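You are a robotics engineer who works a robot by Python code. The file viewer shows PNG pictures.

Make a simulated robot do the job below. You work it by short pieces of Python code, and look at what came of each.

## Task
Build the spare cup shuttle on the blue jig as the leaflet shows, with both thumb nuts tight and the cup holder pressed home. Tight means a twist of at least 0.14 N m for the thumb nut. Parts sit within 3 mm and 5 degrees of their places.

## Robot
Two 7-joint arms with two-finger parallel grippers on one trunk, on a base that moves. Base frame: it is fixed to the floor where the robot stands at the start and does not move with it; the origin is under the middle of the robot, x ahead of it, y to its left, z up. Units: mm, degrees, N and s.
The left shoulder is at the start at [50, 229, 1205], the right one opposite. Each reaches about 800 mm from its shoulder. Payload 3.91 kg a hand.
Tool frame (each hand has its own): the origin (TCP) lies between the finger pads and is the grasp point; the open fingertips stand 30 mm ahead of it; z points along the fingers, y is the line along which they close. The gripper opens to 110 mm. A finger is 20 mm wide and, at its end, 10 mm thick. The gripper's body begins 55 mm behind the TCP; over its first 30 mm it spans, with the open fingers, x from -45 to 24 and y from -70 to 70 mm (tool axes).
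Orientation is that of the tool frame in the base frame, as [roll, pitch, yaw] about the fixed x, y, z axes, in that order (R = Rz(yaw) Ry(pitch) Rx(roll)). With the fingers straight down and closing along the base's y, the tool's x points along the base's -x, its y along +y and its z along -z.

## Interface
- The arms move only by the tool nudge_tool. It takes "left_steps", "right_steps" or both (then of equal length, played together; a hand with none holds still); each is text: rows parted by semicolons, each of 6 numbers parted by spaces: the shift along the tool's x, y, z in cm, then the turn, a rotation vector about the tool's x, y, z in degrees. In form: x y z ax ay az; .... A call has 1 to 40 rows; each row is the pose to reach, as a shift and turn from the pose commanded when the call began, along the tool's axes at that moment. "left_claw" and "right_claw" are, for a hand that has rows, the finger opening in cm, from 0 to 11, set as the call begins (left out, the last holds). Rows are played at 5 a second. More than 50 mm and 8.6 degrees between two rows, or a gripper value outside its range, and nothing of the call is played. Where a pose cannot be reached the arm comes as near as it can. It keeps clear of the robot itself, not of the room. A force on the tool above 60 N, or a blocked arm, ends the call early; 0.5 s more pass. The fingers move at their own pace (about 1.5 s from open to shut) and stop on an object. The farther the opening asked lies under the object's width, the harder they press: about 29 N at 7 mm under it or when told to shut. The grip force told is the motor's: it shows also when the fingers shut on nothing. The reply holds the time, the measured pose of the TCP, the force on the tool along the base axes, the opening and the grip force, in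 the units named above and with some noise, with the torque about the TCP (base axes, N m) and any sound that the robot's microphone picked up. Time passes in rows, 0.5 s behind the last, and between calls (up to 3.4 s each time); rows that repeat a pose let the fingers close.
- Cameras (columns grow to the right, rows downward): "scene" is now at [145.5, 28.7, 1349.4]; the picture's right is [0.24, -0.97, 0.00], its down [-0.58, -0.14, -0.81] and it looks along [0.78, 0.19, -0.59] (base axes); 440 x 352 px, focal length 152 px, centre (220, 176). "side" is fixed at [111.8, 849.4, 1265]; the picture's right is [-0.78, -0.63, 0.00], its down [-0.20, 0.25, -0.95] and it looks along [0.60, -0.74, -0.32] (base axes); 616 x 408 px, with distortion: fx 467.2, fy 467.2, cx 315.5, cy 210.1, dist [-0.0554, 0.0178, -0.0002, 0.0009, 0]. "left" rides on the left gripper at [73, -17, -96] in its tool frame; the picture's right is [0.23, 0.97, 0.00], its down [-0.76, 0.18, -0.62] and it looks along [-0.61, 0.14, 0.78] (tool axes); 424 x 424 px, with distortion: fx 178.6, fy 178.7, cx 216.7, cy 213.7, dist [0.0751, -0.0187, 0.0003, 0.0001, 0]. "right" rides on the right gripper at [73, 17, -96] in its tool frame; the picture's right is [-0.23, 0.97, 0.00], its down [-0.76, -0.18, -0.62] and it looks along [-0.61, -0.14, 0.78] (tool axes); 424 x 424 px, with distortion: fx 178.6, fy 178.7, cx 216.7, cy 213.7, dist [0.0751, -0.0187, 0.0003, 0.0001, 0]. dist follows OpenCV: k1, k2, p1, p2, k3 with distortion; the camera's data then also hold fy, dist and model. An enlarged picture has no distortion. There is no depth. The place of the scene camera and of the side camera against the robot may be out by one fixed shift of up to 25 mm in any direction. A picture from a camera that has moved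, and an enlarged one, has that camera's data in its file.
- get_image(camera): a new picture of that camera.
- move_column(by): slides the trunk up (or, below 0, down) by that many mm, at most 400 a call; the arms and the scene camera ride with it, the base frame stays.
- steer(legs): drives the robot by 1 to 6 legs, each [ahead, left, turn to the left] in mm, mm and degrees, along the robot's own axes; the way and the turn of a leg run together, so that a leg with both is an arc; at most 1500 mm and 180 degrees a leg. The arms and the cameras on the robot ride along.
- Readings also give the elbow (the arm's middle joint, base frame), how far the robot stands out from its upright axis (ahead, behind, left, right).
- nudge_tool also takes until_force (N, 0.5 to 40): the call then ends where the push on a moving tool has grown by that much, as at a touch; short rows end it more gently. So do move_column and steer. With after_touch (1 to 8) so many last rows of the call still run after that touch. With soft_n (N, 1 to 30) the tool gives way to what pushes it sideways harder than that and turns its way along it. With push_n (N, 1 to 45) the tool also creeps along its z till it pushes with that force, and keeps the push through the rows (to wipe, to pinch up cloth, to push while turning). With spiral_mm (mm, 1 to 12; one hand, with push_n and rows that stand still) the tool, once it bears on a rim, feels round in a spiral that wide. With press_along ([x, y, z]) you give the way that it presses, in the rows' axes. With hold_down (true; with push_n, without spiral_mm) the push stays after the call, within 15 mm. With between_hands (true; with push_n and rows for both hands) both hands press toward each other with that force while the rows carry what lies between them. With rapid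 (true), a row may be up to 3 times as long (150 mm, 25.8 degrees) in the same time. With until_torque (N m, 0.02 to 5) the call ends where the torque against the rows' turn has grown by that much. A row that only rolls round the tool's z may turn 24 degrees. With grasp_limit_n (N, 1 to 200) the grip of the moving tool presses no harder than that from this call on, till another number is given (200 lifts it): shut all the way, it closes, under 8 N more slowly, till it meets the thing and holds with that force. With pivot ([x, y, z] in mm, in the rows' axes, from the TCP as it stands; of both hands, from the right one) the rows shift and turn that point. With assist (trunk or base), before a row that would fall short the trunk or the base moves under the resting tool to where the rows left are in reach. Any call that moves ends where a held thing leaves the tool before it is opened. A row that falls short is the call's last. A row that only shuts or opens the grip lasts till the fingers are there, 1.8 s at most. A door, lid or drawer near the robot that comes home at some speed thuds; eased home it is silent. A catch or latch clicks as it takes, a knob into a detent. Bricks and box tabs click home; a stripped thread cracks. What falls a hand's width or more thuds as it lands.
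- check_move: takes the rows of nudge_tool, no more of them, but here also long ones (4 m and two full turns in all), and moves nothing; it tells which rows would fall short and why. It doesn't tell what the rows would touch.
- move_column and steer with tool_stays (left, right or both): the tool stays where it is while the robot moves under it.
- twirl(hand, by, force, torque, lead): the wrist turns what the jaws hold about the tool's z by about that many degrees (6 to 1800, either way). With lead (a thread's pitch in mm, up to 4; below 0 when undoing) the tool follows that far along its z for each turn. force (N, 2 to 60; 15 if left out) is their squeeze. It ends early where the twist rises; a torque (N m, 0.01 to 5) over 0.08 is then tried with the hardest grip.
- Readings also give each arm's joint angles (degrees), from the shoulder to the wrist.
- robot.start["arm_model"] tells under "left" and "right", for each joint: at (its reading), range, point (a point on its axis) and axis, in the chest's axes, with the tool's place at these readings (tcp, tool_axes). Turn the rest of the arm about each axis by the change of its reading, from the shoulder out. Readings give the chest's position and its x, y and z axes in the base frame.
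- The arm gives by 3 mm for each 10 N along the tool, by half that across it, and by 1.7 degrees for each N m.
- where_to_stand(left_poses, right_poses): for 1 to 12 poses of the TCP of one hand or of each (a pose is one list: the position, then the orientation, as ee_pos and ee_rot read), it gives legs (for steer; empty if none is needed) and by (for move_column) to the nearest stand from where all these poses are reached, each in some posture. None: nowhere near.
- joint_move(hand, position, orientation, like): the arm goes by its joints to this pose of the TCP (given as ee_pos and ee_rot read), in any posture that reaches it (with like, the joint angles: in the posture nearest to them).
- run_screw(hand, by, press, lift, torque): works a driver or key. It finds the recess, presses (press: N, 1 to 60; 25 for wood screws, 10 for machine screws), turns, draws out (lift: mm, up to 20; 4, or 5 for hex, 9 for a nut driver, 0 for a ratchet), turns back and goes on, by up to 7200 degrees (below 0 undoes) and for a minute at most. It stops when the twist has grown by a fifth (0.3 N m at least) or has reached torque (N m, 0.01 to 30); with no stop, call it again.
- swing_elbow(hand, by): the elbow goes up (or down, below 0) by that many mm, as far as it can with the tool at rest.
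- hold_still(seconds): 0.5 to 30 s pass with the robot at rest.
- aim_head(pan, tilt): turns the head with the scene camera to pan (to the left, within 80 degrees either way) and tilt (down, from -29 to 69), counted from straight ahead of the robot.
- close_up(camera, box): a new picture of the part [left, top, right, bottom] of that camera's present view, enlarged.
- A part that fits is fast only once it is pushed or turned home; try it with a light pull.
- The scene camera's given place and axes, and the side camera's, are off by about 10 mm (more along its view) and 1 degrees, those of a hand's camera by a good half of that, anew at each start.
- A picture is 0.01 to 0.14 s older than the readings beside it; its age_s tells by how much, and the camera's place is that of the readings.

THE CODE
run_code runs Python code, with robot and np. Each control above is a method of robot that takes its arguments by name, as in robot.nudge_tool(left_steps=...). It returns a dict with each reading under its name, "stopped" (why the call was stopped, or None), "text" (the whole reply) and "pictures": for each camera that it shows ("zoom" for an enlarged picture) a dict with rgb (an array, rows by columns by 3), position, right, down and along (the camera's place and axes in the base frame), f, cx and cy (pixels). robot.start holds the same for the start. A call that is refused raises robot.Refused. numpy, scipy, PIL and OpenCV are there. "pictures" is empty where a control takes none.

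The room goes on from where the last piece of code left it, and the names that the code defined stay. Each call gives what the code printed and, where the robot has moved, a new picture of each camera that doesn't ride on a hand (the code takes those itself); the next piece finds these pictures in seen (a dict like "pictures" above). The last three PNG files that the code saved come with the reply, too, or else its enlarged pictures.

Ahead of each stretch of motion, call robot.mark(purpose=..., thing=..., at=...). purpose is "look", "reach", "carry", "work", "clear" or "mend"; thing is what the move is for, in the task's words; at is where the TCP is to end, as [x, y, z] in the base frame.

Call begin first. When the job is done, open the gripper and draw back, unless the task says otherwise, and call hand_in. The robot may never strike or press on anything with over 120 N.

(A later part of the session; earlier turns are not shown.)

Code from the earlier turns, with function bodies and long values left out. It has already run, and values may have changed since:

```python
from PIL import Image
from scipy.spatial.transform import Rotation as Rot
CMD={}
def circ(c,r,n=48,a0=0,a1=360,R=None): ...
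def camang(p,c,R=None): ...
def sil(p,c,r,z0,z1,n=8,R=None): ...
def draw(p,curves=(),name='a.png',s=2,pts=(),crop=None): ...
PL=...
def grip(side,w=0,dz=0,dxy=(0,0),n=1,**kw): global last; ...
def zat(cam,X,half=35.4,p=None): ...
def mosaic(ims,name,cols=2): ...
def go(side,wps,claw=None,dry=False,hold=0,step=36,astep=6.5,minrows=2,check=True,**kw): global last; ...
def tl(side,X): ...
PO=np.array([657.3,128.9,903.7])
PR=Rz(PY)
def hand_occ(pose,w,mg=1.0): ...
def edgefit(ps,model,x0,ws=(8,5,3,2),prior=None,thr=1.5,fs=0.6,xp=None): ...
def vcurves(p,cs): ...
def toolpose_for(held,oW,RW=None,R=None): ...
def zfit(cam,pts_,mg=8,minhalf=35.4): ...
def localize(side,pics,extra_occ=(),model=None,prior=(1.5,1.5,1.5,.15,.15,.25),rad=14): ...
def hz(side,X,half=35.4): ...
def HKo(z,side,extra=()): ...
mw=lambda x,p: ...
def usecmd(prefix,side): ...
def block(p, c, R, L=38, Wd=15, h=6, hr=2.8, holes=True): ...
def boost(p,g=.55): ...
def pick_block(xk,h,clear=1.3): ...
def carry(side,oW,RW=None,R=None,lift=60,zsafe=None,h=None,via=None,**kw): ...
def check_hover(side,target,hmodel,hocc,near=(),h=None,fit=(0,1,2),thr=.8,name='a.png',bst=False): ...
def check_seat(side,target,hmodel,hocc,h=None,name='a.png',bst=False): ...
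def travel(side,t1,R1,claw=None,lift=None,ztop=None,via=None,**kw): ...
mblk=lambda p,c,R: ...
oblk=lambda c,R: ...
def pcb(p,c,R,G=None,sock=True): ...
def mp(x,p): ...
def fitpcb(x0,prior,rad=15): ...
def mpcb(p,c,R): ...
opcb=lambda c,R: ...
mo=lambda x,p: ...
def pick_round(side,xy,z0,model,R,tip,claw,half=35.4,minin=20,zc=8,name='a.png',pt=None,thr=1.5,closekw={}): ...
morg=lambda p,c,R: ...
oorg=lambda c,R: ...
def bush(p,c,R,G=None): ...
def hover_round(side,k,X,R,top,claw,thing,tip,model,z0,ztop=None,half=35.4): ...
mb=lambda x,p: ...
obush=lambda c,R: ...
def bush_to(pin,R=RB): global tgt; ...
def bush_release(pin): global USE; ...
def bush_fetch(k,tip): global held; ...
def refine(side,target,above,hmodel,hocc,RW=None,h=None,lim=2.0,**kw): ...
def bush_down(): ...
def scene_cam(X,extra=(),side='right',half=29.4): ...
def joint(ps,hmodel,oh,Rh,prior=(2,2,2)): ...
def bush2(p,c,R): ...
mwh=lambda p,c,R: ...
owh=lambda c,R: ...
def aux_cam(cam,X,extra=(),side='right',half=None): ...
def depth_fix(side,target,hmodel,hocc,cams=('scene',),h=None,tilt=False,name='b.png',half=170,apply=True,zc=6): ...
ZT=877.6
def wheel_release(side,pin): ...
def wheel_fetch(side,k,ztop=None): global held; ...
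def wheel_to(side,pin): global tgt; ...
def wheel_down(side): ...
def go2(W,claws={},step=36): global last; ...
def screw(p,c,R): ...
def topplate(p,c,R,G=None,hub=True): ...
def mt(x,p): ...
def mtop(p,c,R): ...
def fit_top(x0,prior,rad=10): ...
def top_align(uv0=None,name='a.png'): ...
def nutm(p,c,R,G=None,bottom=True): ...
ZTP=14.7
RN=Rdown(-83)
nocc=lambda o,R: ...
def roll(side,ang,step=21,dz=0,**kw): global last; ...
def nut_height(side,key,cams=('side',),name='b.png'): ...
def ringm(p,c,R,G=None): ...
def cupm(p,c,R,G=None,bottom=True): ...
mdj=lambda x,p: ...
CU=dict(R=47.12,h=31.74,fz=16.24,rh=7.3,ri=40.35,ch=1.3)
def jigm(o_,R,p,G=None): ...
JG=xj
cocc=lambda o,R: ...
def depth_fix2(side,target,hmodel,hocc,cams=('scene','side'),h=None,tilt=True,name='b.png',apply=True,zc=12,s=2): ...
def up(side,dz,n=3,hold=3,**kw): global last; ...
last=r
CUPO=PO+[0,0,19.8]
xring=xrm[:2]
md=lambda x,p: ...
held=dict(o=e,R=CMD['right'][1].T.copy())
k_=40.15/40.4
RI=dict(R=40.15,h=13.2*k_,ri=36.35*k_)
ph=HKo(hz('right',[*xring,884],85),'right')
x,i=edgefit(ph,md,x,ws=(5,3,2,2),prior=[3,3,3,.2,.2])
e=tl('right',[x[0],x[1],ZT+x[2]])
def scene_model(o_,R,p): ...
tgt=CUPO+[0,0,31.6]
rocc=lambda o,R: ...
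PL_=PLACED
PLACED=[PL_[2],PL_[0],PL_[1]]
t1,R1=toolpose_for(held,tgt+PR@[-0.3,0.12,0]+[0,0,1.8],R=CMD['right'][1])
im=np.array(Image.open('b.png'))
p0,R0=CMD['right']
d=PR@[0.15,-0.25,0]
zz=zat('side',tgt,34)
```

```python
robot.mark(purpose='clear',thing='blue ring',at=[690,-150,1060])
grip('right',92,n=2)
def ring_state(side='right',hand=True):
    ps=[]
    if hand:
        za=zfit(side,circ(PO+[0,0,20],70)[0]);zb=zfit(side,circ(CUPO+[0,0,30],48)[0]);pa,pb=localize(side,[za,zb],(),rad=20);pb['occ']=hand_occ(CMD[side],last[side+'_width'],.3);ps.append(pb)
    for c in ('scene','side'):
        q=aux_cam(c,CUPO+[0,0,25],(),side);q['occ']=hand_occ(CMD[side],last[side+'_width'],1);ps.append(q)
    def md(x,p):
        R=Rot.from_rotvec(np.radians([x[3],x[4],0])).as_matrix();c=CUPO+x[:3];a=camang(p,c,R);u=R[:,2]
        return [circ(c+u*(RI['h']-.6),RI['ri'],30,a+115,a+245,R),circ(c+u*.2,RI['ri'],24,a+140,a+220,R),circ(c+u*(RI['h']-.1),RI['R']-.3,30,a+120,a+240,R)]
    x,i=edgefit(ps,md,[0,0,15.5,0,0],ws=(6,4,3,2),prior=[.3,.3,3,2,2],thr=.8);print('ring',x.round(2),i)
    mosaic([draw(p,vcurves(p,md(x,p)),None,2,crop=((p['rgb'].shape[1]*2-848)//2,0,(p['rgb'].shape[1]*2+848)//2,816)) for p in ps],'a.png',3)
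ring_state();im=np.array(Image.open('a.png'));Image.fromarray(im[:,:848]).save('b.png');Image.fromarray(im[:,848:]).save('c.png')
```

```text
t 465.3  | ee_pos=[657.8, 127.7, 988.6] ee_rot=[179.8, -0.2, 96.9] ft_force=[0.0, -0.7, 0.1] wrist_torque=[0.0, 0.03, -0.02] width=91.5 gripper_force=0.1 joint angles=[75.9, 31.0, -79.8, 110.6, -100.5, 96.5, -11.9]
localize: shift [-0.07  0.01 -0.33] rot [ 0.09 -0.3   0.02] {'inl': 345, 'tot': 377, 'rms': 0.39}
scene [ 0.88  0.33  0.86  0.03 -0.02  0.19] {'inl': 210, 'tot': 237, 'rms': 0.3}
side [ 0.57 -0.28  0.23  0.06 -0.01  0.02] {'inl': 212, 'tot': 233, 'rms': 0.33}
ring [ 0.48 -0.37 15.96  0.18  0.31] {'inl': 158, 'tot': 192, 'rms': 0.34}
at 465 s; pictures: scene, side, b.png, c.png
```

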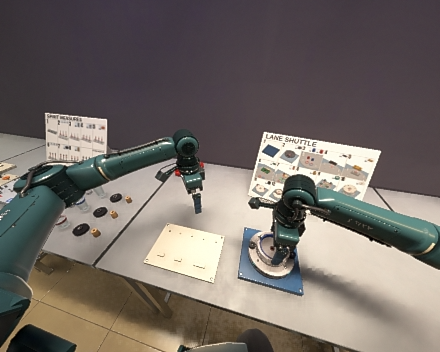

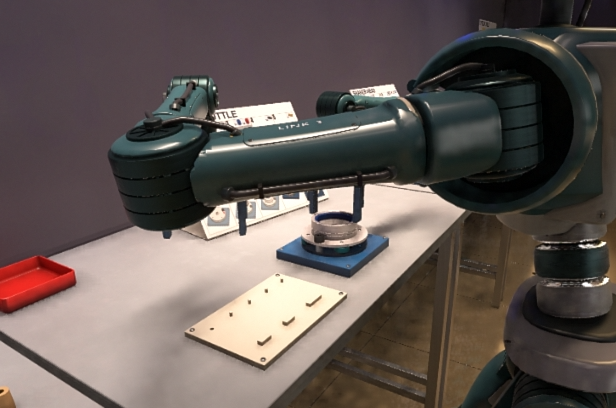

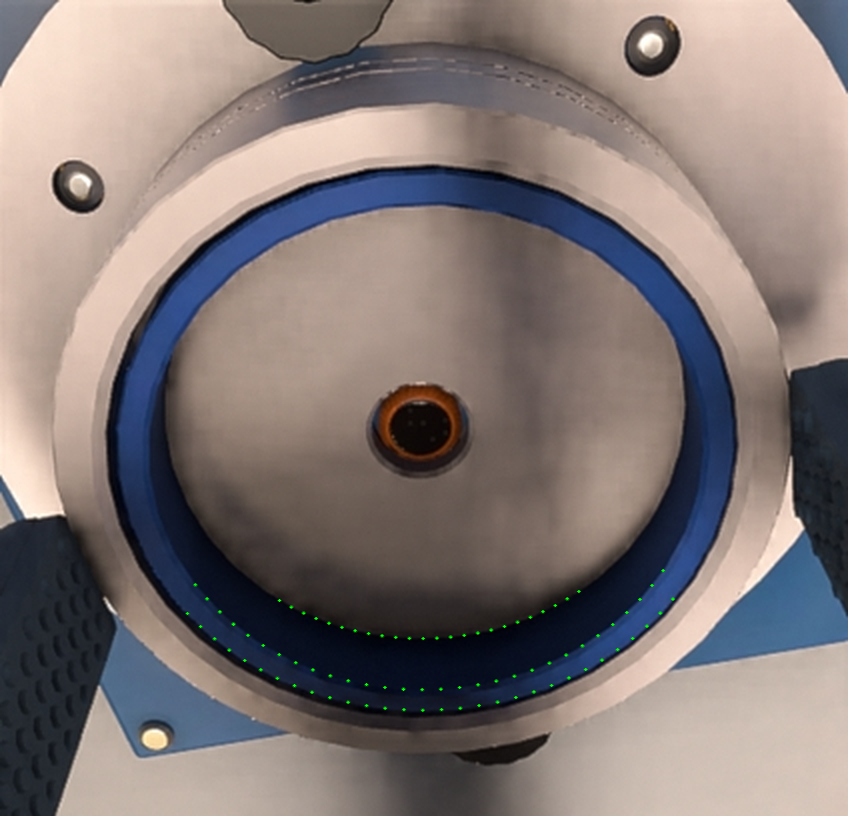

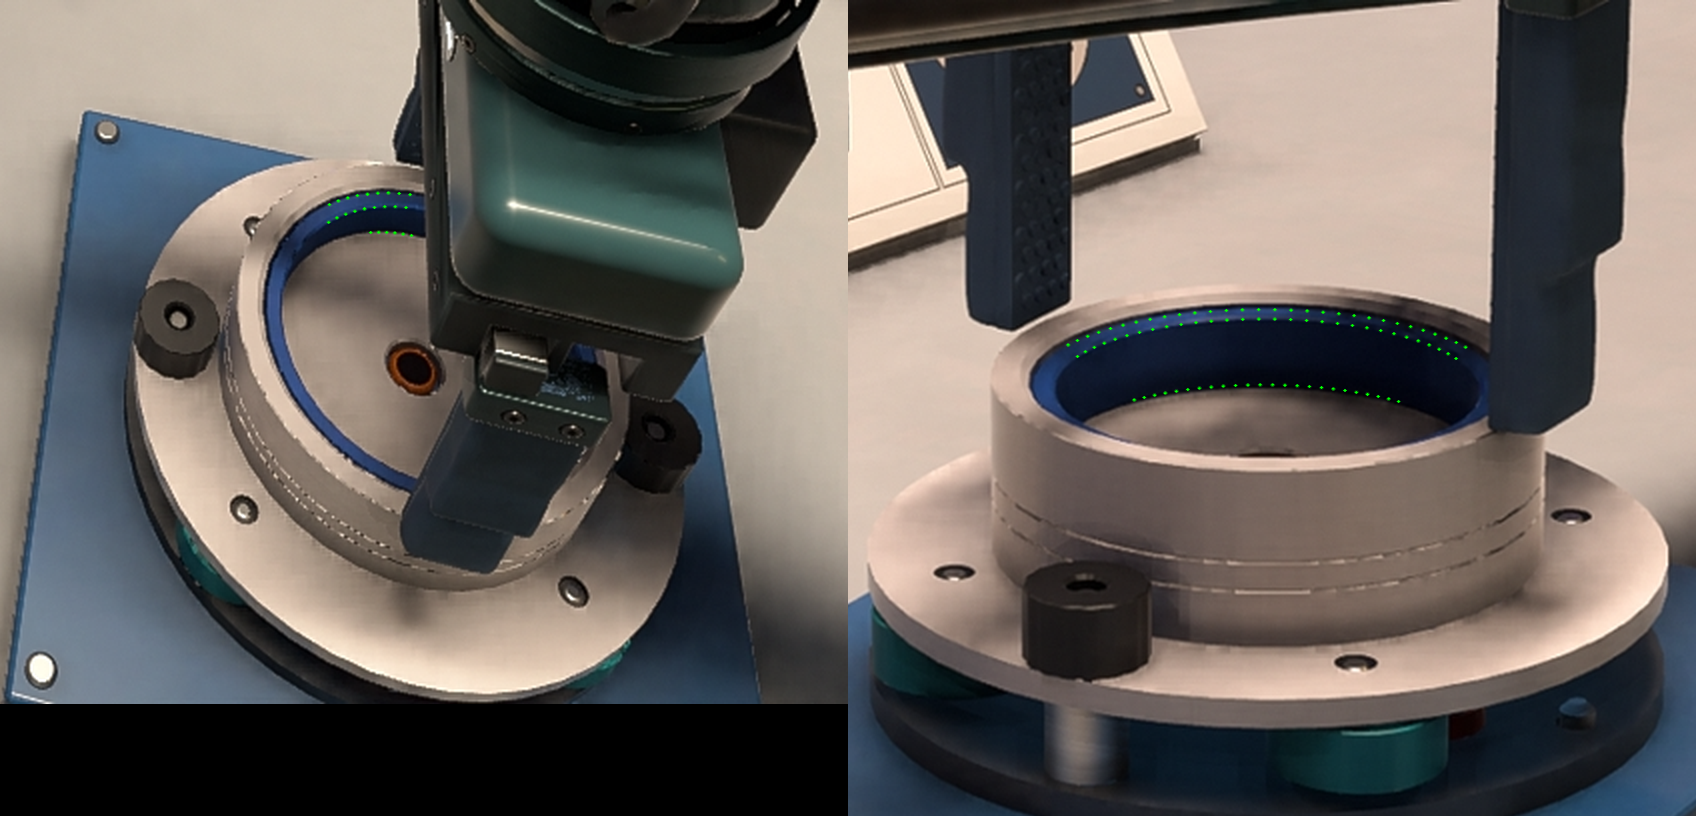

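```python
p0,R0=CMD['right']
go('right',[(p0+[0,0,55],R0,25),(np.array([690,-150,1060.]),R0)])
qa=aux_cam('scene',PO+[0,0,25],(),'right',half=44);qb=aux_cam('side',PO+[0,0,20],(),'right',half=44)
for q in (qa,qb): q['occ']=[('c',PO+[0,0,-6],PR,69,26)]+PLACED
xj2,i=edgefit([qa,qb],mdj,JG,ws=(5,3,2,2));print('jig rel. to shuttle',xj2,JG,i)
draw(qa,(),'a.png',2);draw(qb,(),'b.png',2);print(last['left_width'],last['right_width'],last['left_ee_pos'],last['right_ee_pos'])
```

```text
t 468.2  | ee_pos=[690.7, -150.5, 1060.9] ee_rot=[179.8, -0.3, 96.9] ft_force=[-0.4, 0.6, -0.1] wrist_torque=[0.01, -0.02, 0.02] width=91.5 gripper_force=0.1 joint angles=[77.7, 74.6, -68.3, 111.6, -89.3, 100.0, -53.4]
   reading-cmd [ 0.8 -0.5  1.3]
scene [ 0.7   0.47  1.27 -0.01 -0.05  0.15] {'inl': 264, 'tot': 297, 'rms': 0.33}
side [ 0.41 -0.17  0.38  0.04 -0.   -0.01] {'inl': 245, 'tot': 263, 'rms': 0.29}
jig rel. to shuttle [-0.63  0.44 84.03 89.5  -6.73  0.  ] [-0.29  0.39 84.07 89.54 -6.74 -0.2 ] {'inl': 138, 'tot': 153, 'rms': 0.33}
109.8 91.5 [700.9, 419.9, 1028.1] [690.7, -150.5, 1060.9]
at 468 s; pictures: scene, side, a.png, b.png
```

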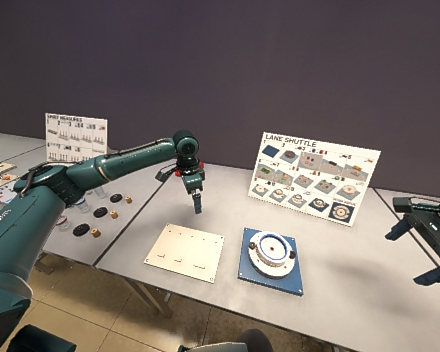

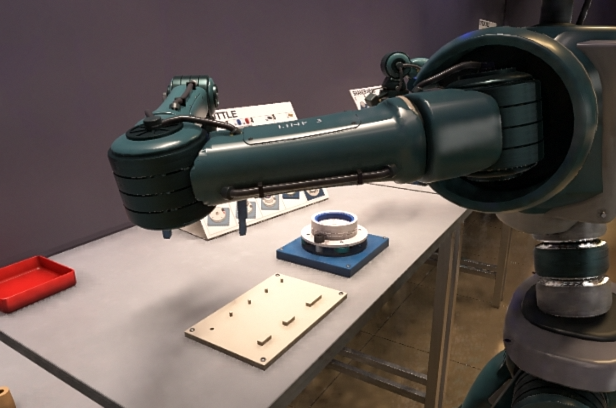

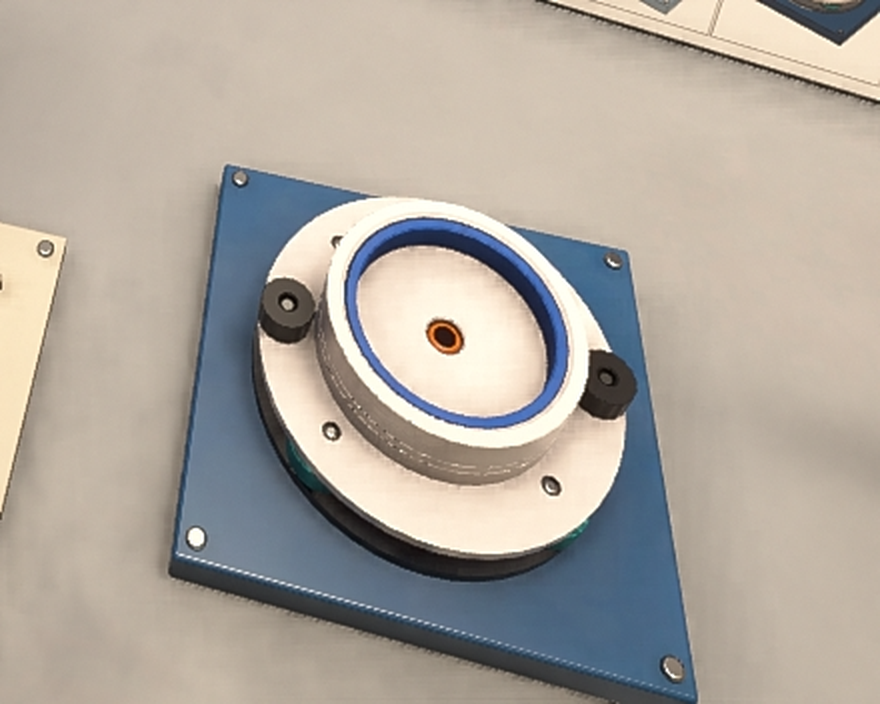

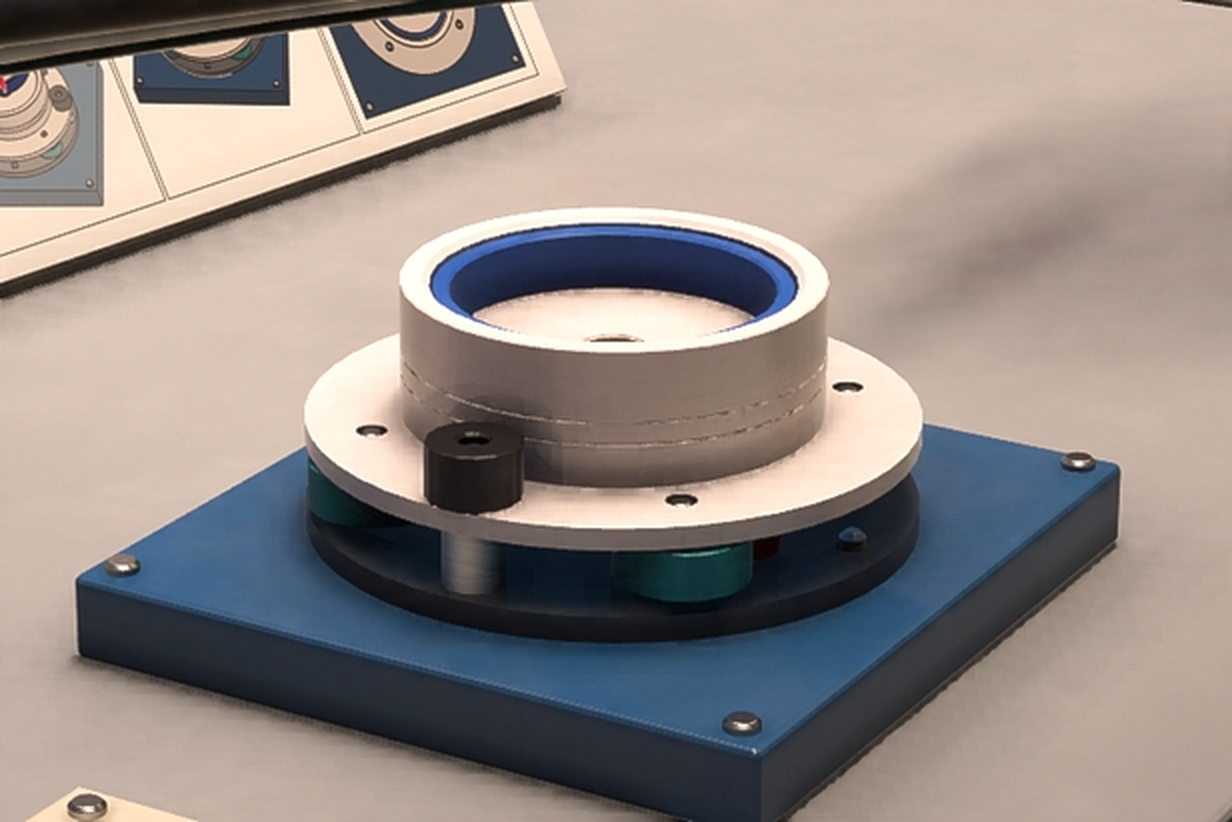

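Request:
hand_in()

```text
Handed in.
```

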